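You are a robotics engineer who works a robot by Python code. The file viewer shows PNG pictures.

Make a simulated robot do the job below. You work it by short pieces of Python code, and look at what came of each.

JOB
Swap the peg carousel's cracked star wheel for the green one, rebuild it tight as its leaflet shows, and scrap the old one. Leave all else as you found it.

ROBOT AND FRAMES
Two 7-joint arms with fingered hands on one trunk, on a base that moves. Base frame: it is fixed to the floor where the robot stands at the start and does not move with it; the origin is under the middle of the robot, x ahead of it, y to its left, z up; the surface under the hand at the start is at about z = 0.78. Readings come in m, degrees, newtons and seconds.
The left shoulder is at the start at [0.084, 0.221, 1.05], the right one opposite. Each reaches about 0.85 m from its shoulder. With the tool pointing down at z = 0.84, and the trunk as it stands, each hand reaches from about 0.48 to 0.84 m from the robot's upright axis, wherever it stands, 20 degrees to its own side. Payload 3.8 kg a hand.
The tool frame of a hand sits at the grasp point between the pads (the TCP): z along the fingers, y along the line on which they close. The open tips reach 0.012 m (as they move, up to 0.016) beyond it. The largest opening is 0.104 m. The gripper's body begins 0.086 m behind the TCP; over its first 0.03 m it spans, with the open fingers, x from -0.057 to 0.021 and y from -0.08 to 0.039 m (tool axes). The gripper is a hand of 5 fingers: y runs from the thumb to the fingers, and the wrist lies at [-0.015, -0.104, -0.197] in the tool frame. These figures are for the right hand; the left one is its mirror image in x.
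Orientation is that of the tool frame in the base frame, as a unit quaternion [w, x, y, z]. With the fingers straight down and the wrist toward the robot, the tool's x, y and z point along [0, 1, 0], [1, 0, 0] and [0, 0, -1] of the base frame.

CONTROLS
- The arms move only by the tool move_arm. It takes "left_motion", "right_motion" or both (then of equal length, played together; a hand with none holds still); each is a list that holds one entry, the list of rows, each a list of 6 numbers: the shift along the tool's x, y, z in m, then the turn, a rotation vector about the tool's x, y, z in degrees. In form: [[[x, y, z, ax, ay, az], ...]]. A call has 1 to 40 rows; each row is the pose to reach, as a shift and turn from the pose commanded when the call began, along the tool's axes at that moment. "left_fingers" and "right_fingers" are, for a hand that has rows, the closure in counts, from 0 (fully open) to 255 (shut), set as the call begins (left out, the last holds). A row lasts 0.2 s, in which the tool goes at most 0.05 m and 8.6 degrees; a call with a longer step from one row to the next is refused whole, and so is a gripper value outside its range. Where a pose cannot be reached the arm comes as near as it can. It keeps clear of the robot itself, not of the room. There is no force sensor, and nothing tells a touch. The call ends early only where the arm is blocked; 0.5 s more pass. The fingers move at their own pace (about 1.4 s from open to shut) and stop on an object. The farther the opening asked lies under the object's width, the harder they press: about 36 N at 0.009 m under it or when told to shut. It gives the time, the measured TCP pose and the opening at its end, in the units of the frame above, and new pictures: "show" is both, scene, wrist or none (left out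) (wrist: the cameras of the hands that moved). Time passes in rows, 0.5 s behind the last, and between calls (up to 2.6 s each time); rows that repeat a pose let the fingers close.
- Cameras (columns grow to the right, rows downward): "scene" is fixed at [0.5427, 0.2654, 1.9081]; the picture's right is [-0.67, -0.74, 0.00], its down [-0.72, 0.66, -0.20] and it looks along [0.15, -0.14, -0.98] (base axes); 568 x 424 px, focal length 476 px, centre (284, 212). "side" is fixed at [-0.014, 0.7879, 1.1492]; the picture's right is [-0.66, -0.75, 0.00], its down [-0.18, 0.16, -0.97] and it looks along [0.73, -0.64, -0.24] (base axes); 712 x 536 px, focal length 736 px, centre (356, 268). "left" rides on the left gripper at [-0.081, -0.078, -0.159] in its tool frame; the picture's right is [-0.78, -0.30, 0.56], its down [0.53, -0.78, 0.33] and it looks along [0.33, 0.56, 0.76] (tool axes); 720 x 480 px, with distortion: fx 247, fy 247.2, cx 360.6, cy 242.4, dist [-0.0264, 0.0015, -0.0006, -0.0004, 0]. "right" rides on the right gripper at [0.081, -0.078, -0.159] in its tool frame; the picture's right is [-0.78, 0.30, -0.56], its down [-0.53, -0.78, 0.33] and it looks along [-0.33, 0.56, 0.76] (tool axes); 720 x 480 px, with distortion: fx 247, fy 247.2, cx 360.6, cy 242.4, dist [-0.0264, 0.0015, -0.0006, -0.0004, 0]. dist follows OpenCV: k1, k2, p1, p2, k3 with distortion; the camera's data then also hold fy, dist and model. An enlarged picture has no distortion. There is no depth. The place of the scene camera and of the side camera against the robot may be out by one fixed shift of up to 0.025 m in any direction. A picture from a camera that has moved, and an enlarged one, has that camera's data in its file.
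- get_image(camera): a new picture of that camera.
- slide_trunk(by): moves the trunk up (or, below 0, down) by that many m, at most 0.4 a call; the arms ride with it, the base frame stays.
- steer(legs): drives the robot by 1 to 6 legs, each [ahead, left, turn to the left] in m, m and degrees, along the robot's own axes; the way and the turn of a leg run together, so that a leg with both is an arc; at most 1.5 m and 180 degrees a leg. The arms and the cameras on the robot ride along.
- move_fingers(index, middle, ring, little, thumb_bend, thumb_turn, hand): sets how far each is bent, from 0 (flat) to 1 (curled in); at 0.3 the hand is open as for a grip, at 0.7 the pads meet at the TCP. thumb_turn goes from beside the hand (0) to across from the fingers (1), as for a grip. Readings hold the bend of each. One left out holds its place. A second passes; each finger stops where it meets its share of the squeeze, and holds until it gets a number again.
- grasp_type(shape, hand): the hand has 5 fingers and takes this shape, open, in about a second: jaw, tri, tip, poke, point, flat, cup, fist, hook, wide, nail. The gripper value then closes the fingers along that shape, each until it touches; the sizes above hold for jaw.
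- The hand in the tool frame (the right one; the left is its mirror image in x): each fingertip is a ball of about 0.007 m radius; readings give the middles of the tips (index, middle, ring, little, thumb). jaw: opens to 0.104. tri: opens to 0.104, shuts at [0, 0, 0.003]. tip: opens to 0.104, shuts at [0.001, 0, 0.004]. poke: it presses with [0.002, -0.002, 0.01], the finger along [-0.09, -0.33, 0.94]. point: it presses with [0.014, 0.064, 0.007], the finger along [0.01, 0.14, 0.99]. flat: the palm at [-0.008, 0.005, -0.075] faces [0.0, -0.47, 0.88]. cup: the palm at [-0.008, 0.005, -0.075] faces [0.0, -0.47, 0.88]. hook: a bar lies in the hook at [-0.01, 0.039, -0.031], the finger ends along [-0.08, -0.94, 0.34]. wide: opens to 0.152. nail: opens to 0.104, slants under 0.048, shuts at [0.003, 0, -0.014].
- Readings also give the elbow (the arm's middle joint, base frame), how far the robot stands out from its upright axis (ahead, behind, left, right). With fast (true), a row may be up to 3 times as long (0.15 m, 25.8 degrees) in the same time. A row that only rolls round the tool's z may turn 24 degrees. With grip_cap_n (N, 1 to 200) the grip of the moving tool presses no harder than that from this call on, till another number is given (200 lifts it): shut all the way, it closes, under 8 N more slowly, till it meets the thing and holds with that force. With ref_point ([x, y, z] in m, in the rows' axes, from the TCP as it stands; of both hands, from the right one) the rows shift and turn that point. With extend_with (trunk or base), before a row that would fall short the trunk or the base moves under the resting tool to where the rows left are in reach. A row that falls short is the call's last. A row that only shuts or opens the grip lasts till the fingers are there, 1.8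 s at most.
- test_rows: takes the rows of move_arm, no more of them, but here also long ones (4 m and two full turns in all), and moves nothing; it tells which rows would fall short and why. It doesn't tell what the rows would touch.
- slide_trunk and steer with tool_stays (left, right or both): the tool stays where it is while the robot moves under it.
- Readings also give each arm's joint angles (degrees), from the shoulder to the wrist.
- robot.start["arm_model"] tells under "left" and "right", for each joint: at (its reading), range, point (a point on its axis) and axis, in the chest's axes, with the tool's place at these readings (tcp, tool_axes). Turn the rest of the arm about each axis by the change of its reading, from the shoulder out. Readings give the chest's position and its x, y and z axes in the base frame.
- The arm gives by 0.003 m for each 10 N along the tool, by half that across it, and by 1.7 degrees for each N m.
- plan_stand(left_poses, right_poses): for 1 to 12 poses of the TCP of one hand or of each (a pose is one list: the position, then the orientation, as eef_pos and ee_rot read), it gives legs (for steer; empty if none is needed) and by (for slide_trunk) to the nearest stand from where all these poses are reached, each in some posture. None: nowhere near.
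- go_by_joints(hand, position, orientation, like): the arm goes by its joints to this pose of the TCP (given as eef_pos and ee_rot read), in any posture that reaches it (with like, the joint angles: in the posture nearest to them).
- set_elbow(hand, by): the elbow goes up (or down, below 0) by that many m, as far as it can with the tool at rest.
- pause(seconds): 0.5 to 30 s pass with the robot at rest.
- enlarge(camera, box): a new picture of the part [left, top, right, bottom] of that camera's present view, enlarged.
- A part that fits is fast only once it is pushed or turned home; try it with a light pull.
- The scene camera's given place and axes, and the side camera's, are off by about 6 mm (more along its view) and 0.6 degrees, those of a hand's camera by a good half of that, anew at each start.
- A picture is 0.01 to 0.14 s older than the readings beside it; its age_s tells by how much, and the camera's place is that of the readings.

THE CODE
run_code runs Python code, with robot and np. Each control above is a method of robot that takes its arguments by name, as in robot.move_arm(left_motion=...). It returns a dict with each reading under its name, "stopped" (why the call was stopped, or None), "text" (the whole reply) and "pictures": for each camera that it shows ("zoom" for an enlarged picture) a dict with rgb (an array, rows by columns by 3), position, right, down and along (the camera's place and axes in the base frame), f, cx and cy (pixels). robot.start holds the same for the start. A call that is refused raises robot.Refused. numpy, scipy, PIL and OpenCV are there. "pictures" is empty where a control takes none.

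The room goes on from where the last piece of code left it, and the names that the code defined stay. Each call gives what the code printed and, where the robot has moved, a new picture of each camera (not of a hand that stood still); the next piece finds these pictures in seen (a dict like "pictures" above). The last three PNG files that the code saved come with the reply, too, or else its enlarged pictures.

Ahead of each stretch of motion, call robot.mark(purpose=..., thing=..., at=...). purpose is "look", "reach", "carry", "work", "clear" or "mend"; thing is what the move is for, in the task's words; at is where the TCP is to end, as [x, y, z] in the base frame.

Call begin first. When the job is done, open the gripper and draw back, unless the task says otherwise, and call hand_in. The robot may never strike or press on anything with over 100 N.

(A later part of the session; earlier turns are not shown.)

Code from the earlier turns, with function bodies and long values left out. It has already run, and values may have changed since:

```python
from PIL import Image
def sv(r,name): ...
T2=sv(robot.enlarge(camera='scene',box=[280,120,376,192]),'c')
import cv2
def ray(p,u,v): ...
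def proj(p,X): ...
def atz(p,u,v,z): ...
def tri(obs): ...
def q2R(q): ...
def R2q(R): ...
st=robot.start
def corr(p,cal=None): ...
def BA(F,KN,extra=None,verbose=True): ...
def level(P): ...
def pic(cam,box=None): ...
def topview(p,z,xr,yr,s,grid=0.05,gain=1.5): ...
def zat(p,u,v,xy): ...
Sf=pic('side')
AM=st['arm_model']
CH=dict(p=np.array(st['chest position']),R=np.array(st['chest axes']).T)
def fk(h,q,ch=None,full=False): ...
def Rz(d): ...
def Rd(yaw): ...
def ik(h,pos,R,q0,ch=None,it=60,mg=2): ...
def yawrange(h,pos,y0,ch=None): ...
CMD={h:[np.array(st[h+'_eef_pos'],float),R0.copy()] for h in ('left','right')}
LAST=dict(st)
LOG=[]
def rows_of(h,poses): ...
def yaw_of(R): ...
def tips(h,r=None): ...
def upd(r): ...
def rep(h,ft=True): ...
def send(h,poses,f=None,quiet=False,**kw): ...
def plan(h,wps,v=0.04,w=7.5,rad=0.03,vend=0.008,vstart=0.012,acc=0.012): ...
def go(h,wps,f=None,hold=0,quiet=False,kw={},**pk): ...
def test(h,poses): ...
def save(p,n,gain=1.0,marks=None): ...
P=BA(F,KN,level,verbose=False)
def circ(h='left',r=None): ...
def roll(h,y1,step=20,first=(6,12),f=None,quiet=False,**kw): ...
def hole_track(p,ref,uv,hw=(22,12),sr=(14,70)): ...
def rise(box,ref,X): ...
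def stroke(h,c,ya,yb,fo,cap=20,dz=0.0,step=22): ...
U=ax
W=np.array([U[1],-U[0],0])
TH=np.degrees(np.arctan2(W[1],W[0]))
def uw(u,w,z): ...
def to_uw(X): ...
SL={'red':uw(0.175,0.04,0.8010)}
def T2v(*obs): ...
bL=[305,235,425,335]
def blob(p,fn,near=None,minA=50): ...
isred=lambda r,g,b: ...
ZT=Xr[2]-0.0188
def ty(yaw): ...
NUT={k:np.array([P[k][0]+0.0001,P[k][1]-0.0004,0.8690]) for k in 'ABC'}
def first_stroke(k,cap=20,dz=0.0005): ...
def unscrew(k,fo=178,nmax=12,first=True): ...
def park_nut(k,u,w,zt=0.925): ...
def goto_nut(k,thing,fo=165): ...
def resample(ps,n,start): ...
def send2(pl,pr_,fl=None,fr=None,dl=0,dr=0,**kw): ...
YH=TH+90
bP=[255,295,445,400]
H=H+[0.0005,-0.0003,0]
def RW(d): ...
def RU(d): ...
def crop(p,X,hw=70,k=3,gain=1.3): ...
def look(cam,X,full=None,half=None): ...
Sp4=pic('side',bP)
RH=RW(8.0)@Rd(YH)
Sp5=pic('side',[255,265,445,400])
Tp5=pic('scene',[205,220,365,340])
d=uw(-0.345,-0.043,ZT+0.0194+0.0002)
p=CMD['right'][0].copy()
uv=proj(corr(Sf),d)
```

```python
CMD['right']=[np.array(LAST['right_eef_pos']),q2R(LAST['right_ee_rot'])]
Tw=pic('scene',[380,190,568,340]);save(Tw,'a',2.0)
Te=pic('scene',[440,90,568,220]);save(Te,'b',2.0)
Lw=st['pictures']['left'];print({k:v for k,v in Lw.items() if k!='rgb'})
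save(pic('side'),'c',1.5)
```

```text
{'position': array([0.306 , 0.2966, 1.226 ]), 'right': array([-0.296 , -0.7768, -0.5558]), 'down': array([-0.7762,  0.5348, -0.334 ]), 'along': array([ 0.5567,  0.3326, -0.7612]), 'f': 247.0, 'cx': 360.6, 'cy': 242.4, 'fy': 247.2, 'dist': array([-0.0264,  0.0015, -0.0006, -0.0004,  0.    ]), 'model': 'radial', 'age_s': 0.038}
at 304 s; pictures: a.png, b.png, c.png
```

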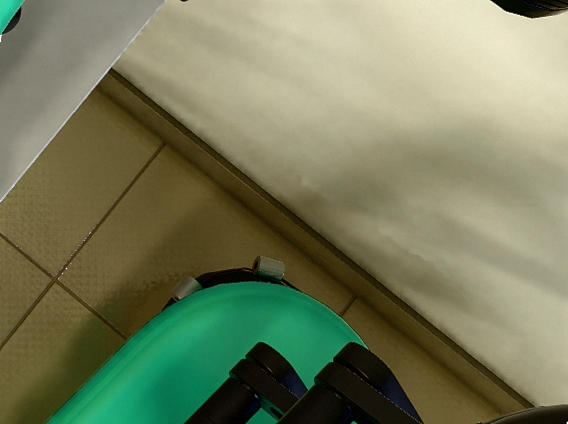

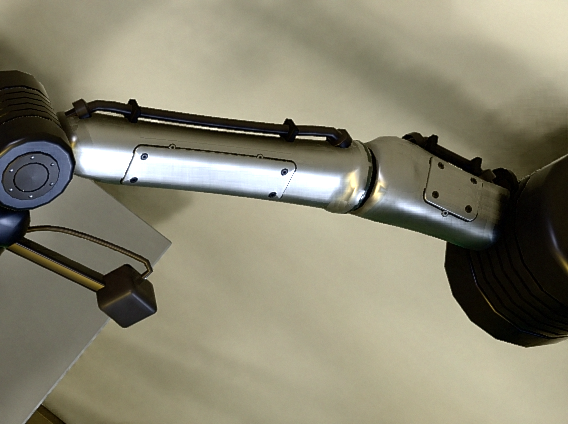

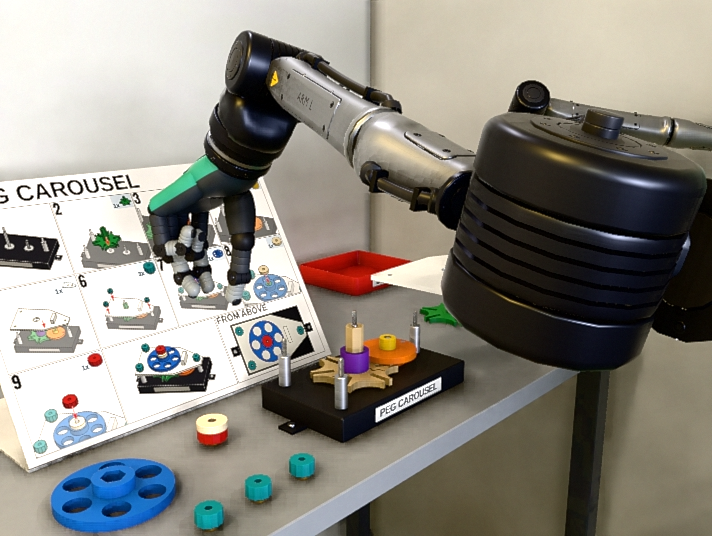

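```python
a_=atz(corr(Tw),165,144,0);b_=atz(corr(Tw),355,296,0);print(a_,b_,to_uw(a_),to_uw(b_))
for z in (0.06,0.08,0.1): print(z,to_uw(atz(corr(Tw),112,69,z)),to_uw(atz(corr(Tw),535,406,z)))
print('elbow now',to_uw(LAST['right_elbow']),'start',to_uw(st['right_elbow']))
print('table corner',to_uw(atz(corr(Te),172,243,ZT)))
print([ (l['time_s'],l['stands out'][3],l['right_elbow'],l['chest position']) for l in LOG[-8:]])
```

```text
[ 0.3458 -0.3446  0.    ] [ 0.017 -0.385  0.   ] [-0.5669 -0.3086  0.    ] [-0.5685 -0.6399  0.    ]
0.06 [-0.585  -0.1801  0.06  ] [-0.5882 -0.8878  0.06  ]
0.08 [-0.5786 -0.1787  0.08  ] [-0.5817 -0.8788  0.08  ]
0.1 [-0.5721 -0.1774  0.1   ] [-0.5753 -0.8698  0.1   ]
elbow now [-0.5273 -0.2847  1.0625] start [-0.4907 -0.2841  0.9708]
table corner [-0.5165 -0.1292  0.7812]
[(294.1, 0.303, [0.3532, -0.1059, 1.0518], [0.0463, 0.0004, 1.0588]), (295.2, 0.303, [0.357, -0.1129, 1.0394], [0.0462, 0.0005, 1.0591]), (297.0, 0.303, [0.357, -0.1129, 1.0394], [0.0462, 0.0003, 1.059]), (298.0, 0.303, [0.3565, -0.1138, 1.0471], [0.0464, 0.0005, 1.0587]), (298.9, 0.303, [0.3611, -0.129, 1.0409], [0.0444, 0.0005, 1.0601]), (300.0, 0.303, [0.3687, -0.1535, 1.033], [0.0461, 0.0009, 1.0608]), (302.0, 0.303, [0.3681, -0.1442, 1.0706], [0.0453, 0.0003, 1.0598]), (303.9, 0.375, [0.3649, -0.3025, 1.0625], [0.0462, 0.0011, 1.0593])]
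at 304 s; pictures: none, as the robot has not moved
```

```python
def wrist(h,p,R): return np.array(p)+R@np.array([-0.015 if h=='right' else 0.015,-0.104,-0.197])
pp,Ro,pts,axs=fk('right',LAST['right_joint angles'],full=True)
print(pts, wrist('right',pp,Ro))
def elbow_worst(p,R,dx=0,dy=0,n=60,h='right'):
    ch=dict(p=CH['p']+[dx,dy,0],R=CH['R']);rg=np.array(AM[h]['range']);rs=np.random.RandomState(0);out=[]
    q0,e=ik(h,np.array(p),R,LAST[h+'_joint angles'],ch,200)
    if e>1e-3: return None
    for s in (1,-1):
        q=q0.copy();prev=None
        for i in range(n):
            pos,Ro,pts,axs=fk(h,q,ch,True);out.append([to_uw(pts[3])[0],pts[3][2],to_uw(pts[5])[0]])
            J=np.vstack([np.cross(axs,pos-pts).T,0.2*axs.T]);nv=np.linalg.svd(J)[2][-1]
            nv=nv*s if prev is None else nv*np.sign(nv@prev);prev=nv
            q2,e=ik(h,np.array(p),R,q+6*nv,ch,20)
            if e>1e-3 or np.abs(q2-q).max()<1.5: break
            q=q2
    out=np.array(out);return np.round([out[:,0].min(),out[:,0].max(),out[:,2].min()],3)
for dx,dy in ((0,0),(0.0,0.1),(0,0.15),(0,0.2)):
    print(dx,dy,{nm:elbow_worst(p,R,dx,dy) for nm,p,R in (('plate',uw(-0.345,-0.043,0.80),RH),('platehi',uw(-0.345,-0.043,0.93),RH),('plateB',uw(-0.21,0.06,0.80),Rz(-90)@RH),('green',P['green'],Rd(10)),('old',np.array([0.73,0.07,0.84]),Rd(20)),('old2',uw(-0.25,-0.05,0.84),Rd(10)))})
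```

```text
[[ 0.0845 -0.1511  1.0494]
 [ 0.0845 -0.2201  1.0495]
 [ 0.1658 -0.253   1.0514]
 [ 0.366  -0.3025  1.061 ]
 [ 0.461  -0.2513  1.0766]
 [ 0.6189 -0.098   1.1129]
 [ 0.6141 -0.0596  1.074 ]] [ 0.6188 -0.0976  1.1128]
0 0 {'plate': array([-0.601, -0.442, -0.476]), 'platehi': array([-0.601, -0.492, -0.476]), 'plateB': array([-0.484, -0.322, -0.225]), 'green': array([-0.53 , -0.343, -0.363]), 'old': array([-0.406, -0.334, -0.239]), 'old2': array([-0.565, -0.317, -0.271])}
0.0 0.1 {'plate': array([-0.533, -0.423, -0.476]), 'platehi': array([-0.534, -0.467, -0.476]), 'plateB': array([-0.466, -0.232, -0.225]), 'green': array([-0.487, -0.251, -0.363]), 'old': array([-0.403, -0.242, -0.239]), 'old2': array([-0.535, -0.23 , -0.271])}
0 0.15 {'plate': array([-0.493, -0.402, -0.476]), 'platehi': array([-0.493, -0.442, -0.476]), 'plateB': array([-0.448, -0.181, -0.225]), 'green': array([-0.458, -0.207, -0.363]), 'old': array([-0.388, -0.196, -0.239]), 'old2': array([-0.511, -0.183, -0.271])}
0 0.2 {'plate': array([-0.447, -0.379, -0.476]), 'platehi': array([-0.448, -0.415, -0.476]), 'plateB': array([-0.426, -0.135, -0.225]), 'green': array([-0.423, -0.165, -0.363]), 'old': array([-0.367, -0.154, -0.239]), 'old2': array([-0.481, -0.139, -0.271])}
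at 304 s; pictures: none, as the robot has not moved
```

```python
PLATE=np.array([[0.085,0.0615],[0.085,-0.0615],[-0.04,-0.0615],[-0.13,-0.0176],[-0.13,0.0176],[-0.04,0.0615]])-[-0.0696,0]
def plate_xy(p,R):
    a=np.radians(yaw_of(R)-YH);c,s=np.cos(a),np.sin(a)
    Uu=Rz(np.degrees(a))@U;Ww=Rz(np.degrees(a))@W
    return np.array([to_uw(np.array(p)+x*Uu+y*Ww)[:2] for x,y in PLATE])
print('leaflet edge',to_uw([0.7141,0.1871,0.785]),to_uw([0.8626,0.2026,1.047]))
zc=0.933
dB=uw(-0.212,0.06,ZT+0.0194+0.0002)
PATH=[(uw(-0.2,0.0,zc),Rz(-22)@RH),(uw(-0.212,0.045,zc),Rz(-65)@RH),(uw(-0.212,0.06,zc-0.02),Rz(-90)@RH),(dB,Rz(-90)@RH,0.018)]
ps=plan('right',PATH,v=0.025,w=6,vend=0.003,rad=0.03,acc=0.006,vstart=0.008);print(len(ps))
for p,R in ps[::2]:
    c=plate_xy(p,R);e=np.vstack([np.linspace(c[i],c[(i+1)%6],20) for i in range(6)])
    wl=0.119+0.57*max(0,p[2]-0.02-0.785)
    dl=np.min(np.hypot(np.maximum(0,-0.085-e[:,0]),np.maximum(0,wl-e[:,1])))
    print(to_uw(p),round(yaw_of(R)),elbow_worst(p,R),'leaflet %.3f'%dl,'green %.3f'%(np.linalg.norm(e-[-0.3425,0.1031],axis=1).min()-0.052))
test('right',ps)
for y in (-40,-25,-10): print(y,elbow_worst(P['green'],Rd(y)),elbow_worst(P['green']+[0,0,0.09],Rd(y)))
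```

```text
leaflet edge [-0.0819  0.1194  0.785 ] [-0.0839  0.2687  1.047 ]
23
[-0.2172 -0.0186  0.9323] 91 [-0.533 -0.354 -0.349] leaflet 0.134 green 0.075
[-0.206  -0.0052  0.9328] 80 [-0.536 -0.341 -0.335] leaflet 0.093 green 0.078
[-0.2029  0.0074  0.933 ] 68 [-0.539 -0.336 -0.325] leaflet 0.057 green 0.075
[-0.2052  0.0194  0.933 ] 56 [-0.541 -0.334 -0.314] leaflet 0.049 green 0.065
[-0.2084  0.0316  0.933 ] 45 [-0.537 -0.333 -0.301] leaflet 0.048 green 0.052
[-0.2111  0.043   0.9312] 33 [-0.528 -0.331 -0.282] leaflet 0.034 green 0.037
[-0.212   0.0513  0.9246] 21 [-0.513 -0.329 -0.259] leaflet 0.029 green 0.027
[-0.212   0.0573  0.915 ] 10 [-0.494 -0.329 -0.234] leaflet 0.058 green 0.019
[-0.212   0.06    0.8862] 7 [-0.489 -0.325 -0.227] leaflet 0.065 green 0.017
[-0.212   0.06    0.8513] 7 [-0.489 -0.324 -0.227] leaflet 0.065 green 0.017
[-0.212   0.06    0.8174] 7 [-0.487 -0.324 -0.227] leaflet 0.065 green 0.017
[-0.212   0.06    0.8008] 7 [-0.486 -0.322 -0.227] leaflet 0.065 green 0.017
every row is in reach
right fingertips at the last pose, as now bent (base frame): [[0.679, 0.06, 0.798], [0.681, 0.044, 0.799], [0.661, 0.024, 0.866], [0.659, 0.012, 0.871], [0.66, 0.049, 0.798]]
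-40 [-0.446 -0.337 -0.277] [-0.438 -0.34  -0.277]
-25 [-0.482 -0.337 -0.3  ] [-0.475 -0.341 -0.3  ]
-10 [-0.508 -0.338 -0.327] [-0.502 -0.341 -0.327]
at 304 s; pictures: scene, side
```

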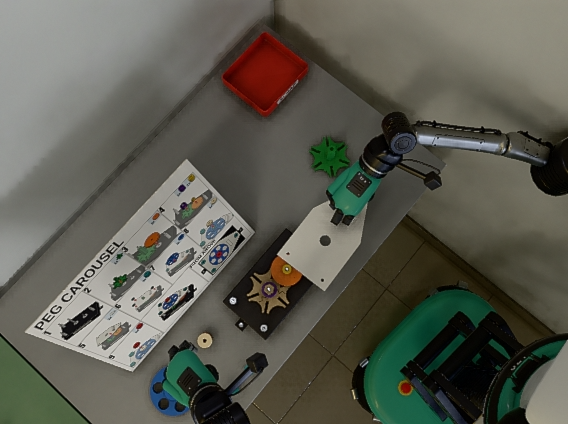

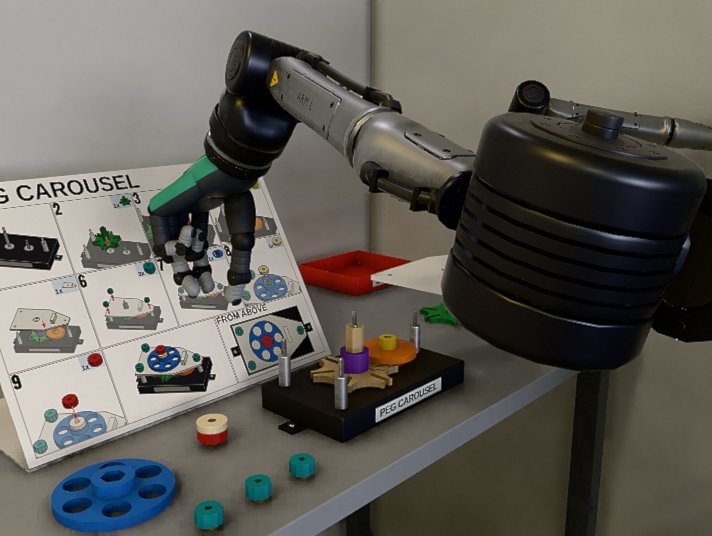

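```python
ch=dict(p=CH['p']+[0,0.15,0],R=CH['R'])
def yr(h,pos,y0,ch,q0):
    q,e=ik(h,np.array(pos),Rd(y0),q0,ch,300);out=[]
    if e>1e-3: return None
    for s in (-1,1):
        qq=q.copy();y=y0
        while abs(y-y0)<200:
            q2,e=ik(h,np.array(pos),Rd(y+5*s),qq,ch)
            if e>1e-3:break
            qq=q2;y+=5*s
        out.append(y)
    return out,np.round(q)
ql=[-37.8,124.5,52.2,111.0,69.8,-66.4,78.7]
for nm,p in (('red',uw(0,0,.9)),('A',NUT['A']),('B',NUT['B']),('C',NUT['C']),('drv',uw(-0.063,0,.84)),('slot',uw(0.165,-0.02,0.8)),('slotB',SL['B']),('standby',CMD['left'][0])):
    print(nm,'now',yr('left',p,-20,CH,ql),'shifted',yr('left',p,-20,ch,ql))
for nm,p in (('red',uw(0,0,.9)),('C',NUT['C']),('drv',uw(-0.063,0,.84))):
    print('R',nm,yr('right',p,30,ch,LAST['right_joint angles']))
```

```text
red now ([-130, 90], array([-38., 115.,  54., 107.,  91., -49.,  22.])) shifted ([-100, 25], array([-43., 137.,  60., 107.,  83., -49.,  48.]))
A now ([-100, 100], array([-44., 115.,  53.,  93., 100., -45.,   4.])) shifted ([-100, 45], array([-46., 131.,  56., 100.,  86., -44.,  34.]))
B now ([-190, 140], array([-33.,  98.,  48., 115.,  87., -52.,  13.])) shifted ([-145, 70], array([-39., 120.,  53., 121.,  75., -49.,  47.]))
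C now ([-100, 35], array([-45., 133.,  57., 105.,  81., -45.,  44.])) shifted None
drv now ([-115, 60], array([-45., 126.,  52., 107.,  80., -41.,  38.])) shifted ([-70, -15], array([-60., 145.,  70., 102.,  69., -53.,  58.]))
slot now ([-150, 165], array([-39.,  95.,  43., 100.,  97., -43., -10.])) shifted ([-155, 115], array([-42., 109.,  44., 115.,  75., -39.,  30.]))
slotB now ([-185, 155], array([-34.,  79.,  44., 113.,  85., -51.,  -6.])) shifted ([-215, 115], array([-38.,  98.,  41., 128.,  65., -45.,  35.]))
standby now ([-100, 135], array([-29., 101.,  55.,  88., 106., -64., -14.])) shifted ([-130, 100], array([-31., 110.,  57., 105.,  97., -59.,  14.]))
R red ([-60, 120], array([ 127.,   12., -108.,   86.,   84.,  -52.,   51.]))
R C ([-105, 140], array([ 122.,   31., -108.,   97.,   79.,  -50.,   43.]))
R drv ([-90, 130], array([ 120.,   22., -110.,   93.,   75.,  -48.,   51.]))
at 304 s; pictures: none, as the robot has not moved
```

```python
robot.mark(purpose='mend',thing='top plate (elbow room from the wall)',at=CMD['right'][0].tolist())
r=robot.steer(legs=[[0,0.15,0]],tool_stays='both');upd(r);print(r['text']);rep('left');rep('right')
print(to_uw(LAST['right_elbow']))
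```

```text
time_s: 307.9
left_eef_pos: [0.5696, 0.442, 0.9608]
left_ee_rot: [0.0, 0.642, 0.767, -0.003]
left_finger_gap: 0.0332
left_shape: tri
left_bend: [0.58, 0.57, 0.95, 0.96, 0.58, 1.0]
left_fingertips: [[-0.0091, 0.0225, 0.0043], [0.0085, 0.0239, 0.004], [0.0251, -0.0077, -0.0563], [0.0357, -0.009, -0.061], [0.0007, -0.0237, 0.0031]]
left_joint angles: [-36.8, 112.7, 64.1, 110.8, 77.2, -71.5, 54.7]
left_elbow: [0.2001, 0.6287, 1.1223]
right_eef_pos: [0.5883, 0.0279, 0.9318]
right_ee_rot: [-0.005, -0.061, 0.996, 0.069]
right_finger_gap: 0.0019
right_shape: tri
right_bend: [0.68, 0.69, 1.0, 1.0, 0.66, 1.0]
right_fingertips: [[0.0084, 0.0093, 0.0042], [-0.0097, 0.0097, 0.0041], [-0.0248, -0.004, -0.066], [-0.0365, -0.0058, -0.0707], [0.0006, -0.0105, 0.0026]]
right_joint angles: [104.1, 40.2, -77.6, 71.1, 126.4, -81.9, -65.4]
right_elbow: [0.3256, -0.2353, 1.0544]
trunk travel left (down, up): [-0.14, 0.316]
robot x, y, heading: [-0.0006, 0.1501, 0.3]
stands out: [0.671, 0.32, 0.554, 0.458]
chest position: [0.0454, 0.15, 1.0602]
chest axes: [[0.9661, 0.0007, -0.2583], [-0.0007, 1.0, -0.0002], [0.2583, 0.0003, 0.9661]]
left t 307.9 stop None pos [0.5696 0.442  0.9608] yaw 10.1 err mm [-0.4  2.   0.8] rot err [-0.3  0.2  0.1] gap 0.0332
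   tips [[-9.1, 22.5, 4.3], [8.5, 23.9, 4.0], [25.1, -7.7, -56.3], [35.7, -9.0, -61.0], [0.7, -23.7, 3.1]] bend [0.58, 0.57, 0.95, 0.96, 0.58, 1.0] q [-36.8, 112.7, 64.1, 110.8, 77.2, -71.5, 54.7]
right t 307.9 stop None pos [0.5883 0.0279 0.9318] yaw 97.0 err mm [ 1.2 -1.9 -0.3] rot err [-0.   0.1  0.1] gap 0.0019
   tips [[8.4, 9.3, 4.2], [-9.7, 9.7, 4.1], [-24.8, -4.0, -66.0], [-36.5, -5.8, -70.7], [0.6, -10.5, 2.6]] bend [0.68, 0.69, 1.0, 1.0, 0.66, 1.0] q [104.1, 40.2, -77.6, 71.1, 126.4, -81.9, -65.4]
[-0.4559 -0.3159  1.0544]
at 308 s; pictures: scene, side
```

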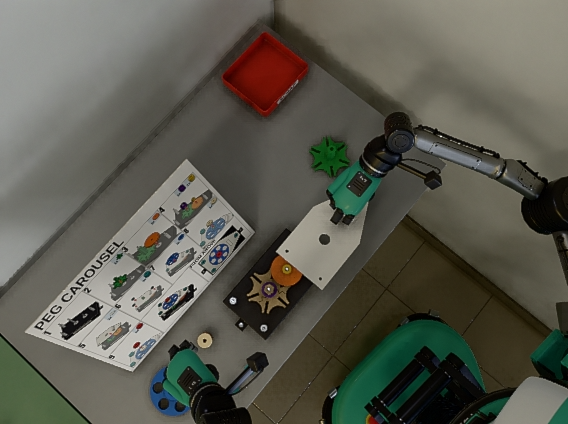

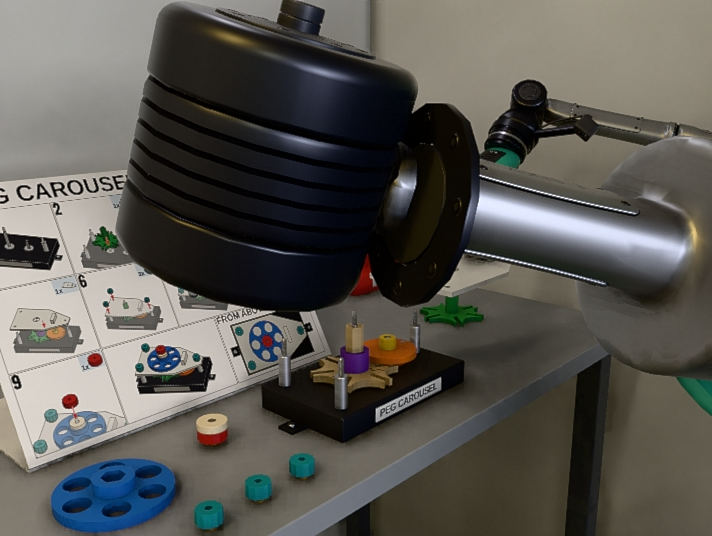

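```python
CMD['left']=[np.array([0.5701,0.4422,0.9602]),q2R(LAST['left_ee_rot'])]
CMD['right']=[np.array([0.5879,0.0286,0.9319]),q2R(LAST['right_ee_rot'])]
d=uw(-0.33,-0.043,ZT+0.0194+0.0002);SL['plate']=d.copy();p=CMD['right'][0].copy()
print(elbow_worst(d,RH),elbow_worst(d+[0,0,.12],RH))
robot.mark(purpose='carry',thing='top plate',at=d.tolist())
r=go('right',[([*d[:2],p[2]-0.005],RH),(d,RH,0.018)],v=0.025,vend=0.003,rad=0.04,acc=0.006,vstart=0.008)
print(to_uw(LAST['right_elbow']))
save(pic('side',[430,270,610,400]),'a',1.5);save(pic('right',[230,130,470,400]),'b',1.3)
```

```text
[-0.492 -0.396 -0.461] [-0.494 -0.433 -0.461]
right t 311.3 stop None pos [ 0.5816 -0.0781  0.8006] yaw 97.0 err mm [-0.2  0.2 -0.2] rot err [-0.1  0.1  0.3] gap 0.0023
   tips [[7.8, 8.3, 5.0], [-9.7, 9.7, 4.1], [-24.8, -4.0, -66.0], [-36.5, -5.8, -70.7], [0.6, -10.5, 2.6]] bend [0.68, 0.69, 1.0, 1.0, 0.66, 1.0] q [91.3, 49.5, -79.1, 67.2, 126.5, -80.7, -84.9]
[-0.4917 -0.3541  1.0039]
at 311 s; pictures: scene, right, side, a.png, b.png
```

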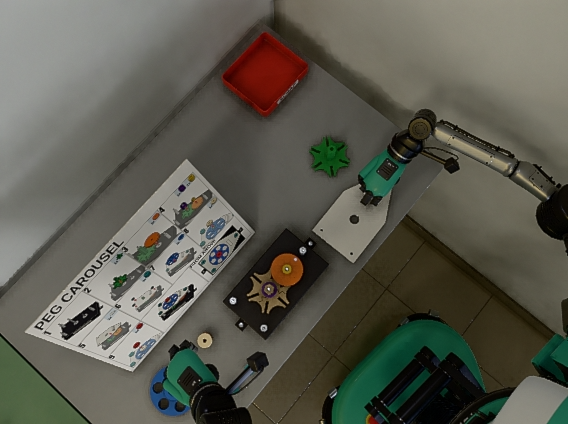

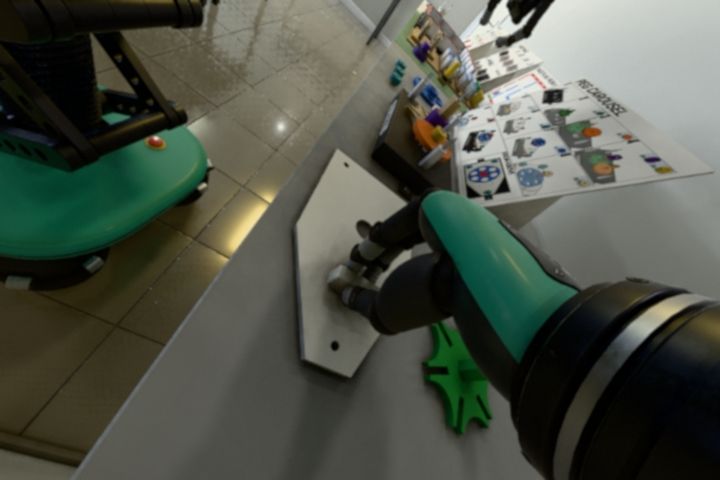

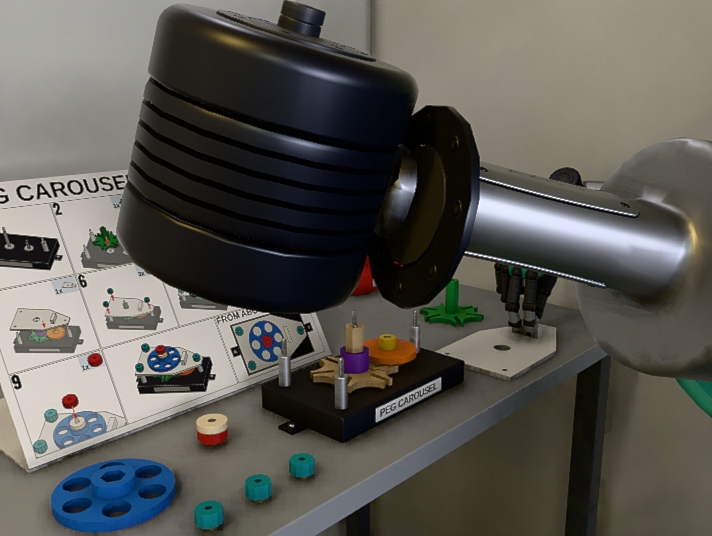

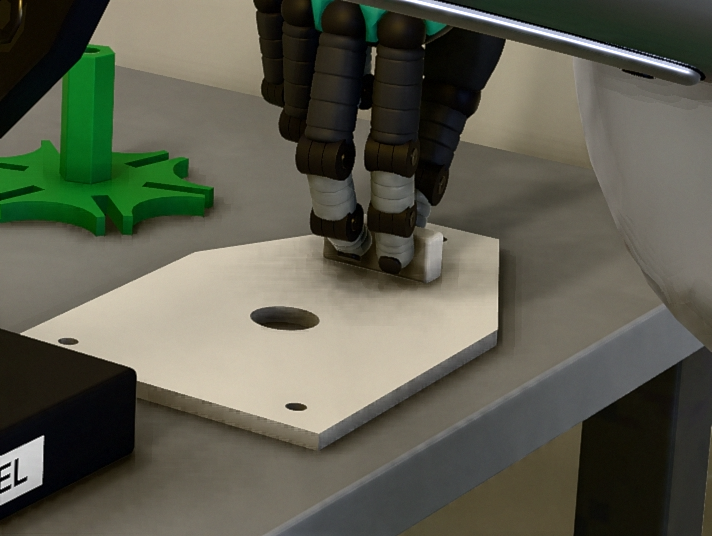

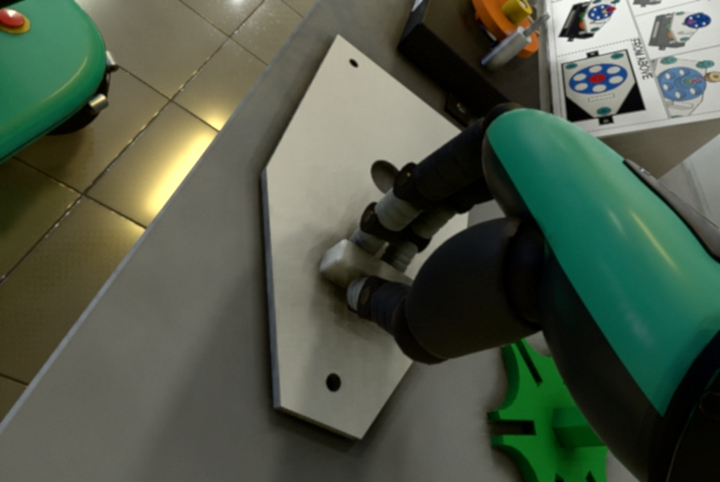

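```python
bM=[228,245,324,317];bSM=[305,315,425,405]
Tm0=pic('scene',bM);Sm0=pic('side',bSM);Lm0=look('left',uw(-0.03,0,0.83),half=95)
def up(p,n,k=2,gain=1.4,marks=None):
    im=cv2.resize(np.clip(p['rgb']*float(gain),0,255).astype(np.uint8),None,fx=k,fy=k,interpolation=cv2.INTER_CUBIC)
    if marks is not None:
        for X in marks:
            u,v=proj(corr(p),X)*k; cv2.drawMarker(im,(int(round(u-.5)),int(round(v-.5))),(255,0,255),cv2.MARKER_CROSS,11,1)
    Image.fromarray(im).save(n+'.png')
up(Tm0,'a');up(Sm0,'b');save(Lm0,'c',1.3)
```

```text
at 311 s; pictures: a.png, b.png, c.png
```

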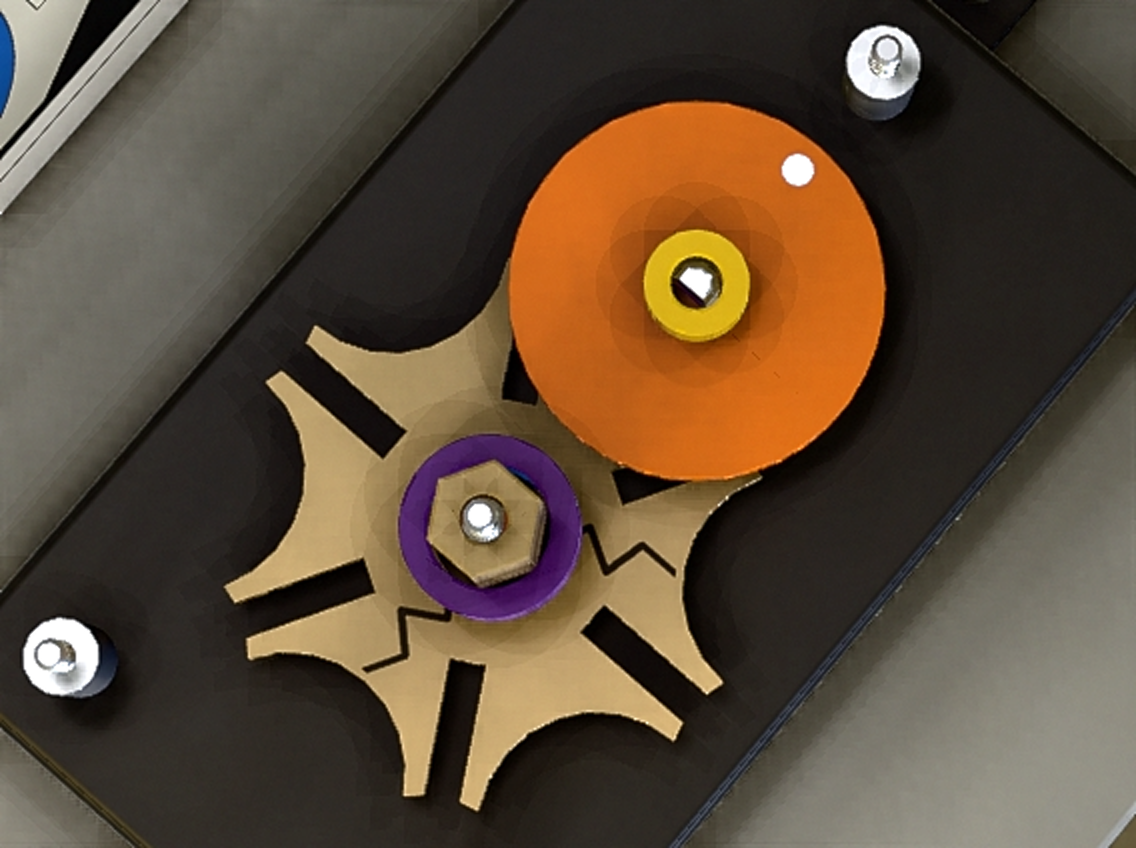

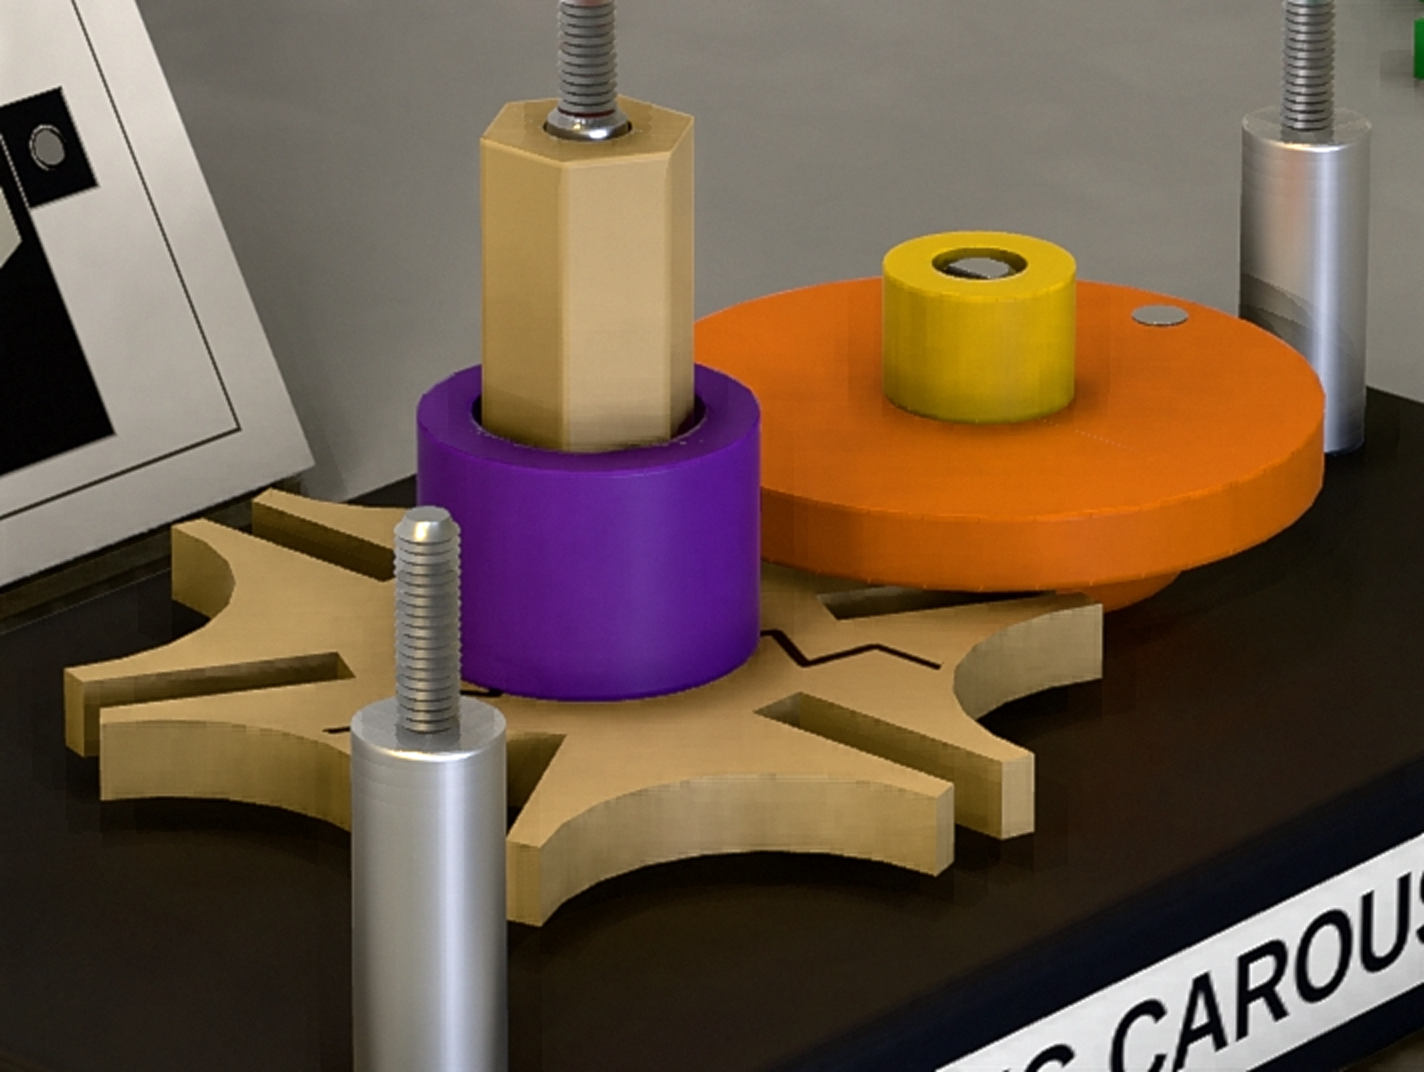

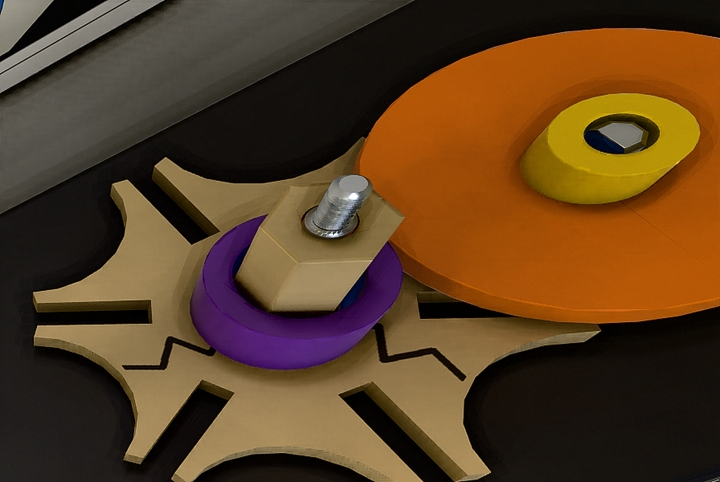

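```python
Y,e=T2v((Tm0,696/2,283/2),(Sm0,980/2,263/2),(Lm0,621,133));print('yellow top',Y,to_uw(Y),e)
print('yellow',[zat(Sm0,u/2,v/2,Y) for u,v in [(883,263),(1076,263),(884,392),(933,263),(1027,263)]])
print('orange',[zat(Sm0,u/2,v/2,Y) for u,v in [(1325,398),(1325,465)]])
print('purple',[zat(Sm0,u/2,v/2,P['red']) for u,v in [(417,412),(760,412),(759,637),(472,412),(706,412)]])
print('hub top',[zat(Sm0,u/2,v/2,P['red']) for u,v in [(588,127),(544,127),(633,127),(550,127),(626,127)]])
tipsS=[((952,784),(722,684)),]
for nm,s_,t_ in (('tipA',(1033,755),(722,684)),('tipB',(952,784),(684,723)),('tipC',(66,669),(225,586)),('pin',(1160,315),(797,170))):
    X,e=T2v((Sm0,s_[0]/2,s_[1]/2),(Tm0,t_[0]/2,t_[1]/2));print(nm,to_uw(X),e)
X=T2v((Sm0,1033/2,755/2),(Tm0,722/2,684/2))[0];print('wheel bottom',zat(Sm0,1033/2,830/2,X))
def slot_angles(p,pts,z,c):
    out=[]
    for a,b in pts:
        X=(atz(corr(p),a[0],a[1],z)+atz(corr(p),b[0],b[1],z))/2;out.append(X)
    out=np.array(out);c=out.mean(0) if c is None else c
    return np.degrees(np.arctan2(out[:,1]-c[1],out[:,0]-c[0])),out
ang,o=slot_angles(Tm0,[((306/2,342/2),(279/2,372/2)),((234/2,602/2),(246/2,640/2)),((426/2,795/2),(461/2,800/2)),((684/2,723/2),(709/2,694/2))],0.8235,P['red']);print(ang,(ang-TH)%60,(o[0]+o[3])/2)
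print('hex old',[np.round(np.degrees(np.arctan2(*(atz(corr(Tm0),u/2,v/2,0.876)-P['red'])[[1,0]]))-TH,1) for u,v in [(495,460),(438,479),(427,540),(474,580),(533,562),(542,502)]])
ang,o=slot_angles(T2,[((268,101),(284,98)),((183,165),(177,178)),((193,278),(204,289)),((303,332),(320,330)),((404,265),(412,249)),((392,149),(382,136))],0.789,None);print('green',ang,(ang-TH)%60,o.mean(0),P['green'])
print('hex green',[np.round(np.degrees(np.arctan2(*(atz(corr(T2),u,v,0.843)-atz(corr(T2),305,170,0.843))[[1,0]]))-TH,1) for u,v in [(302,146),(283,161),(285,184),(309,194),(331,179),(326,155)]])
```

```text
yellow top [0.5933 0.1946 0.8463] [-0.0604  0.0003  0.8463] [0.5, 0.3, 0.7]
yellow [(np.float64(0.8458), np.float64(-0.0099)), (np.float64(0.8461), np.float64(0.0101)), (np.float64(0.8317), np.float64(-0.0097)), (np.float64(0.8459), np.float64(-0.0047)), (np.float64(0.846), np.float64(0.005))]
orange [(np.float64(0.8323), np.float64(0.036)), (np.float64(0.8249), np.float64(0.0361))]
purple [(np.float64(0.8465), np.float64(-0.0166)), (np.float64(0.8465), np.float64(0.0172)), (np.float64(0.8228), np.float64(0.0172)), (np.float64(0.8465), np.float64(-0.0111)), (np.float64(0.8464), np.float64(0.0119))]
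hub top [(np.float64(0.8759), np.float64(0.0003)), (np.float64(0.876), np.float64(-0.004)), (np.float64(0.8759), np.float64(0.0047)), (np.float64(0.876), np.float64(-0.0034)), (np.float64(0.8759), np.float64(0.004))]
tipA [-0.0069 -0.052   0.8228] [0.0, 0.0]
tipB [ 0.0035 -0.051   0.8228] [0.3, 0.3]
tipC [0.0408 0.032  0.8228] [0.1, 0.1]
pin [-0.09   -0.      0.8324] [0.0, 0.0]
wheel bottom (np.float64(0.8151), np.float64(0.0001))
[   6.4992   66.616   127.2738 -172.9258] [59.7772 59.894   0.5519  0.3522] [0.5857 0.2542 0.8235]
hex old [np.float64(-61.0), np.float64(-1.7), np.float64(60.1), np.float64(122.8), np.float64(-178.5), np.float64(-122.6)]
green [ -35.4446   25.8977   84.4563  144.5722 -154.4674  -94.6025] [17.8334 19.1757 17.7343 17.8503 18.8106 18.6755] [ 0.728  -0.0738  0.789 ] [ 0.7283 -0.0736  0.8432]
hex green [np.float64(-43.8), np.float64(17.1), np.float64(76.5), np.float64(138.5), np.float64(-159.5), np.float64(-103.0)]
at 311 s; pictures: none, as the robot has not moved
```

```python
DRV=uw(-0.0603,0.0,0)
gy=DRV+[0,0,0.8442]
for y in (-30,-15,-5,5):
    print(y);test('left',[(uw(0.05,0,0.96),Rd(y)),(DRV+[0,0,.92],Rd(y)),(DRV+[0,0,0.832],Rd(y)),(DRV+[0,0,.93],Rd(y))])
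for p,y in ((uw(-0.26,0,0.93),45),(uw(-0.30,-0.03,0.90),70),(P['green'],-5),(P['green'],25),(uw(-0.2,0.11,0.84),20)):
    print(elbow_worst(p,Rd(y)))
```

```text
-30
every row is in reach
left fingertips at the last pose, as now bent (base frame): [[0.608, 0.174, 0.925], [0.618, 0.189, 0.925], [0.599, 0.219, 0.985], [0.603, 0.229, 0.99], [0.572, 0.206, 0.926]]
-15
every row is in reach
left fingertips at the last pose, as now bent (base frame): [[0.612, 0.179, 0.925], [0.618, 0.196, 0.925], [0.592, 0.219, 0.985], [0.593, 0.231, 0.99], [0.569, 0.2, 0.926]]
-5
every row is in reach
left fingertips at the last pose, as now bent (base frame): [[0.615, 0.183, 0.925], [0.617, 0.201, 0.925], [0.588, 0.219, 0.985], [0.587, 0.23, 0.99], [0.569, 0.196, 0.926]]
5
left hand would fall short: row 2, 3, 4 (row 2: joint 2 at its end (1 is at the shoulder); short by 0.015 m and 0.0 degrees; another posture of the arm reaches the last pose; with extend_with the robot looks for a place from which the rows are in reach)
left fingertips at the last pose, as now bent (base frame): [[0.616, 0.187, 0.925], [0.616, 0.205, 0.925], [0.583, 0.218, 0.985], [0.58, 0.229, 0.99], [0.569, 0.192, 0.926]]
[-0.495 -0.293 -0.337]
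[-0.508 -0.373 -0.4  ]
[-0.451 -0.206 -0.336]
[-0.456 -0.214 -0.389]
[-0.399 -0.195 -0.239]
at 311 s; pictures: scene, side
```

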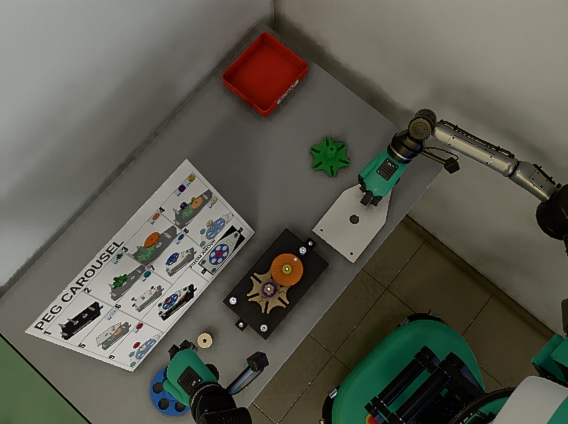

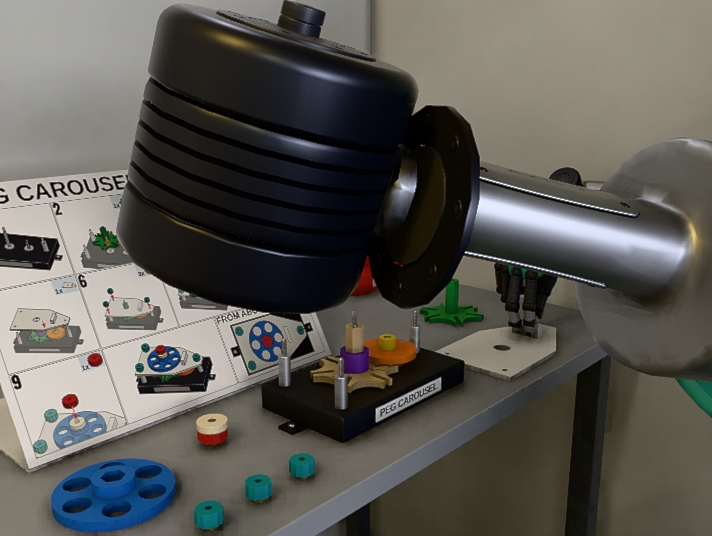

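```python
def wallcheck(ps,step=3,dx=0,dy=0):
    v=[elbow_worst(p,R,dx,dy) for p,R in ps[::step]+[ps[-1]]]
    return min(x[0] for x in v if x is not None),sum(x is None for x in v)
p=CMD['right'][0].copy()
pr_=plan('right',[(p+[0,0,0.05],RH),(uw(-0.24,0.04,0.91),Rd(70))],rad=0.03,v=0.03)
w_=wallcheck(pr_);print(w_)
assert w_[0]>-0.503
robot.mark(purpose='clear',thing='top plate',at=pr_[-1][0].tolist())
send('right',[tuple(CMD['right'])],185,quiet=True)
YY=-25;gy=DRV+[0,0,0.8444]+0.0005*ty(YY)
robot.mark(purpose='reach',thing='yellow spacer',at=gy.tolist())
pl=plan('left',[(gy+[0,0,0.09],YY),(gy,YY,0.015)],rad=0.035,vend=0.005)
r=send2(pl,pr_,fl=185);print(to_uw(LAST['right_elbow']))
Ly00=pic('left',bL);save(Ly00,'a',1.3);save(pic('side',[325,295,445,385]),'b',1.3)
```

```text
(np.float64(-0.493), 0)
left t 316.3 stop None pos [0.592  0.194  0.8435] yaw -25.3 err mm [-1.4 -0.4 -0.9] rot err [ 0.4 -0.  -0.3] gap 0.026
   tips [[-8.6, 21.3, 4.0], [9.0, 21.3, 4.0], [25.1, -7.7, -56.3], [36.1, -7.4, -62.5], [-0.2, -22.2, 2.4]] bend [0.59, 0.59, 0.95, 0.96, 0.6, 1.0] q [-55.0, 145.1, 64.7, 102.0, 74.3, -46.7, 51.3]
right t 316.3 stop None pos [0.6538 0.02   0.9119] yaw 70.2 err mm [ 0.1 -0.8  1.9] rot err [-0.2  0.2  0.2] gap 0.0288
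   tips [[8.5, 21.0, 4.1], [-9.9, 21.6, 4.6], [-25.6, -6.4, -54.7], [-36.2, -8.6, -61.5], [-0.4, -21.8, 2.3]] bend [0.59, 0.59, 0.95, 0.96, 0.59, 1.0] q [107.9, 36.3, -84.4, 66.4, 113.5, -69.6, -42.7]
[-0.4423 -0.303   1.0648]
at 316 s; pictures: scene, right, left, side, a.png, b.png
```

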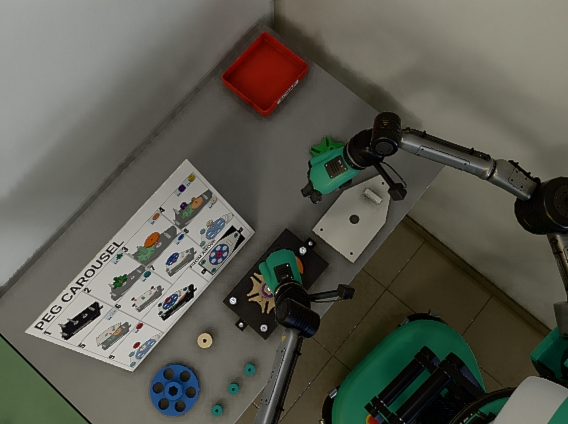

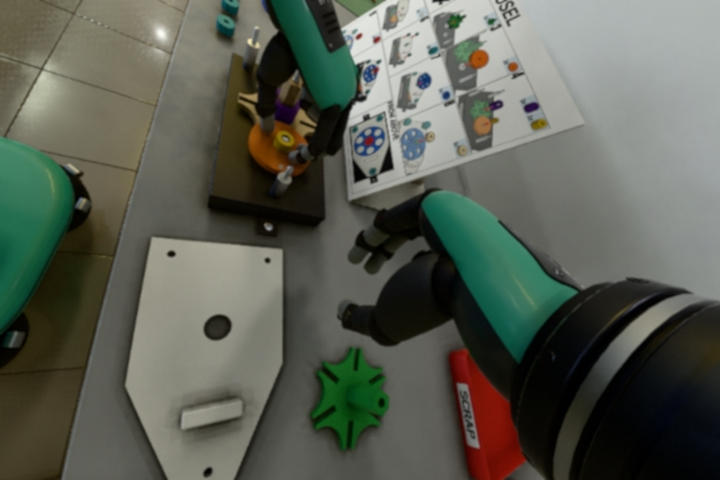

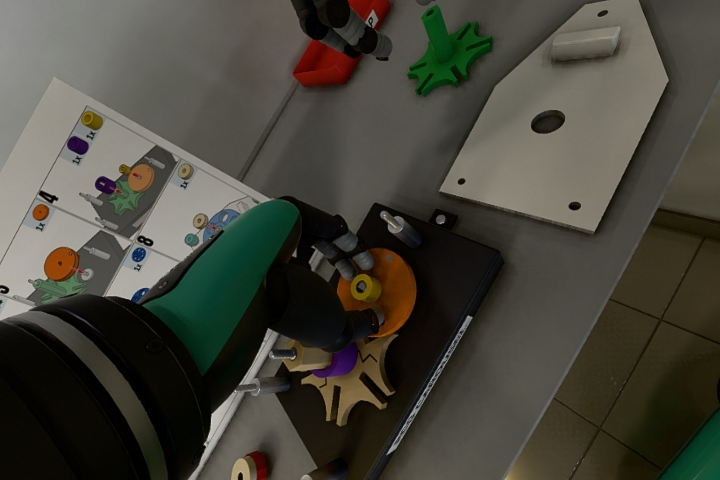

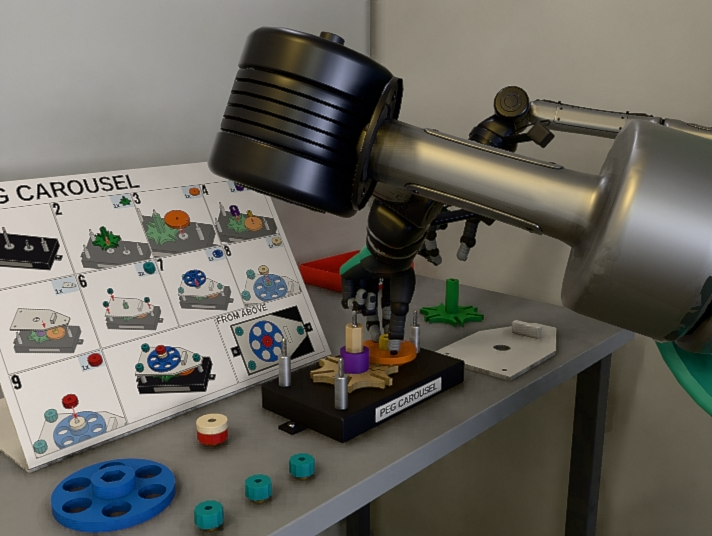

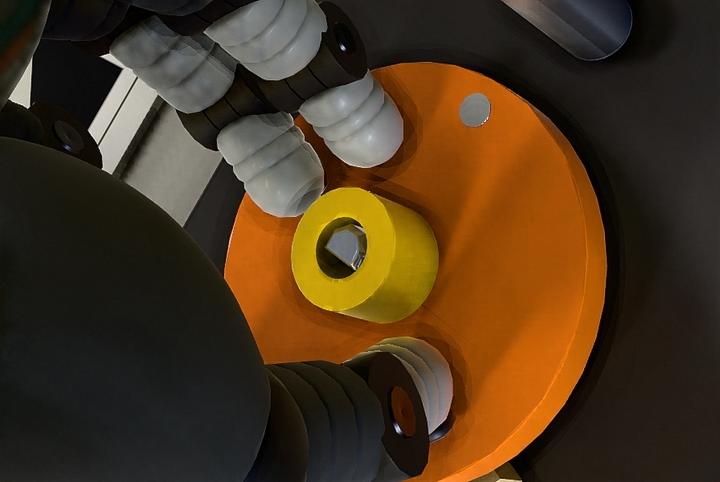

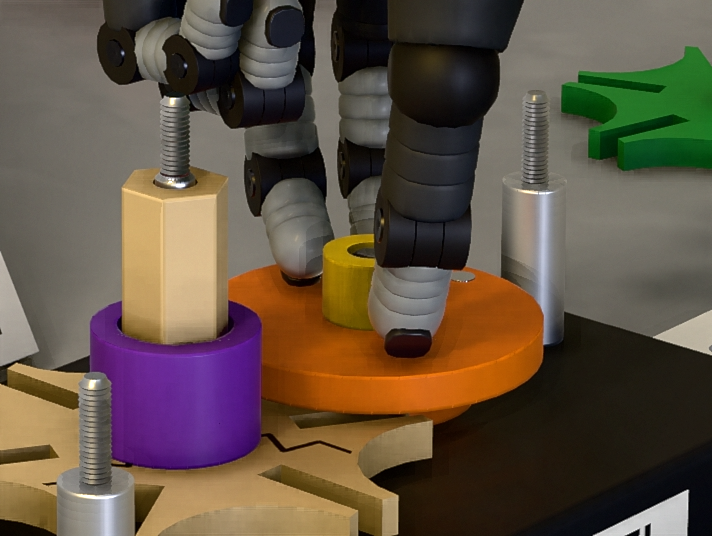

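```python
r=send('left',[tuple(CMD['left'])],255,grip_cap_n=8)
Ly0=pic('left',bL);GY=CMD['left'][0].copy();p=GY.copy()
d=uw(0.225,-0.015,ZT+(GY[2]-0.8324)+0.0003);SL['yellow']=d.copy()
robot.mark(purpose='carry',thing='yellow spacer',at=d.tolist())
r=go('left',[(p+[0,0,0.02],YY,0.008),(p+[0,0,0.095],YY),([*d[:2],0.935],-5),(d,0,0.025)],vstart=0.004,vend=0.004,rad=0.035)
save(Ly0,'a',1.3);save(pic('left',bL),'b',1.3)
Tm1=pic('scene',bM);up(Tm1,'c')
```

```text
left t 317.5 stop None pos [0.5919 0.1942 0.8438] yaw -25.3 err mm [-1.5 -0.2 -0.6] rot err [ 0.4 -0.  -0.3] gap 0.0106
   tips [[-9.2, 14.7, 5.3], [9.2, 13.7, 3.6], [24.9, -6.8, -57.9], [36.2, -7.5, -64.0], [0.8, -13.8, 3.4]] bend [0.64, 0.64, 0.97, 0.98, 0.66, 1.0] q [-55.0, 145.1, 64.7, 102.0, 74.3, -46.7, 51.3]
left t 321.8 stop None pos [0.5444 0.4768 0.7937] yaw 0.2 err mm [-0.3  0.6  0.2] rot err [0.2 0.1 0.2] gap 0.0112
   tips [[-9.1, 14.0, 4.0], [9.2, 13.7, 3.6], [26.2, -5.5, -65.2], [37.4, -6.1, -70.6], [0.5, -12.9, 3.4]] bend [0.64, 0.65, 1.0, 1.0, 0.66, 1.0] q [-45.8, 101.6, 49.0, 116.2, 61.3, -48.7, 49.4]
at 322 s; pictures: scene, left, side, a.png, b.png, c.png
```

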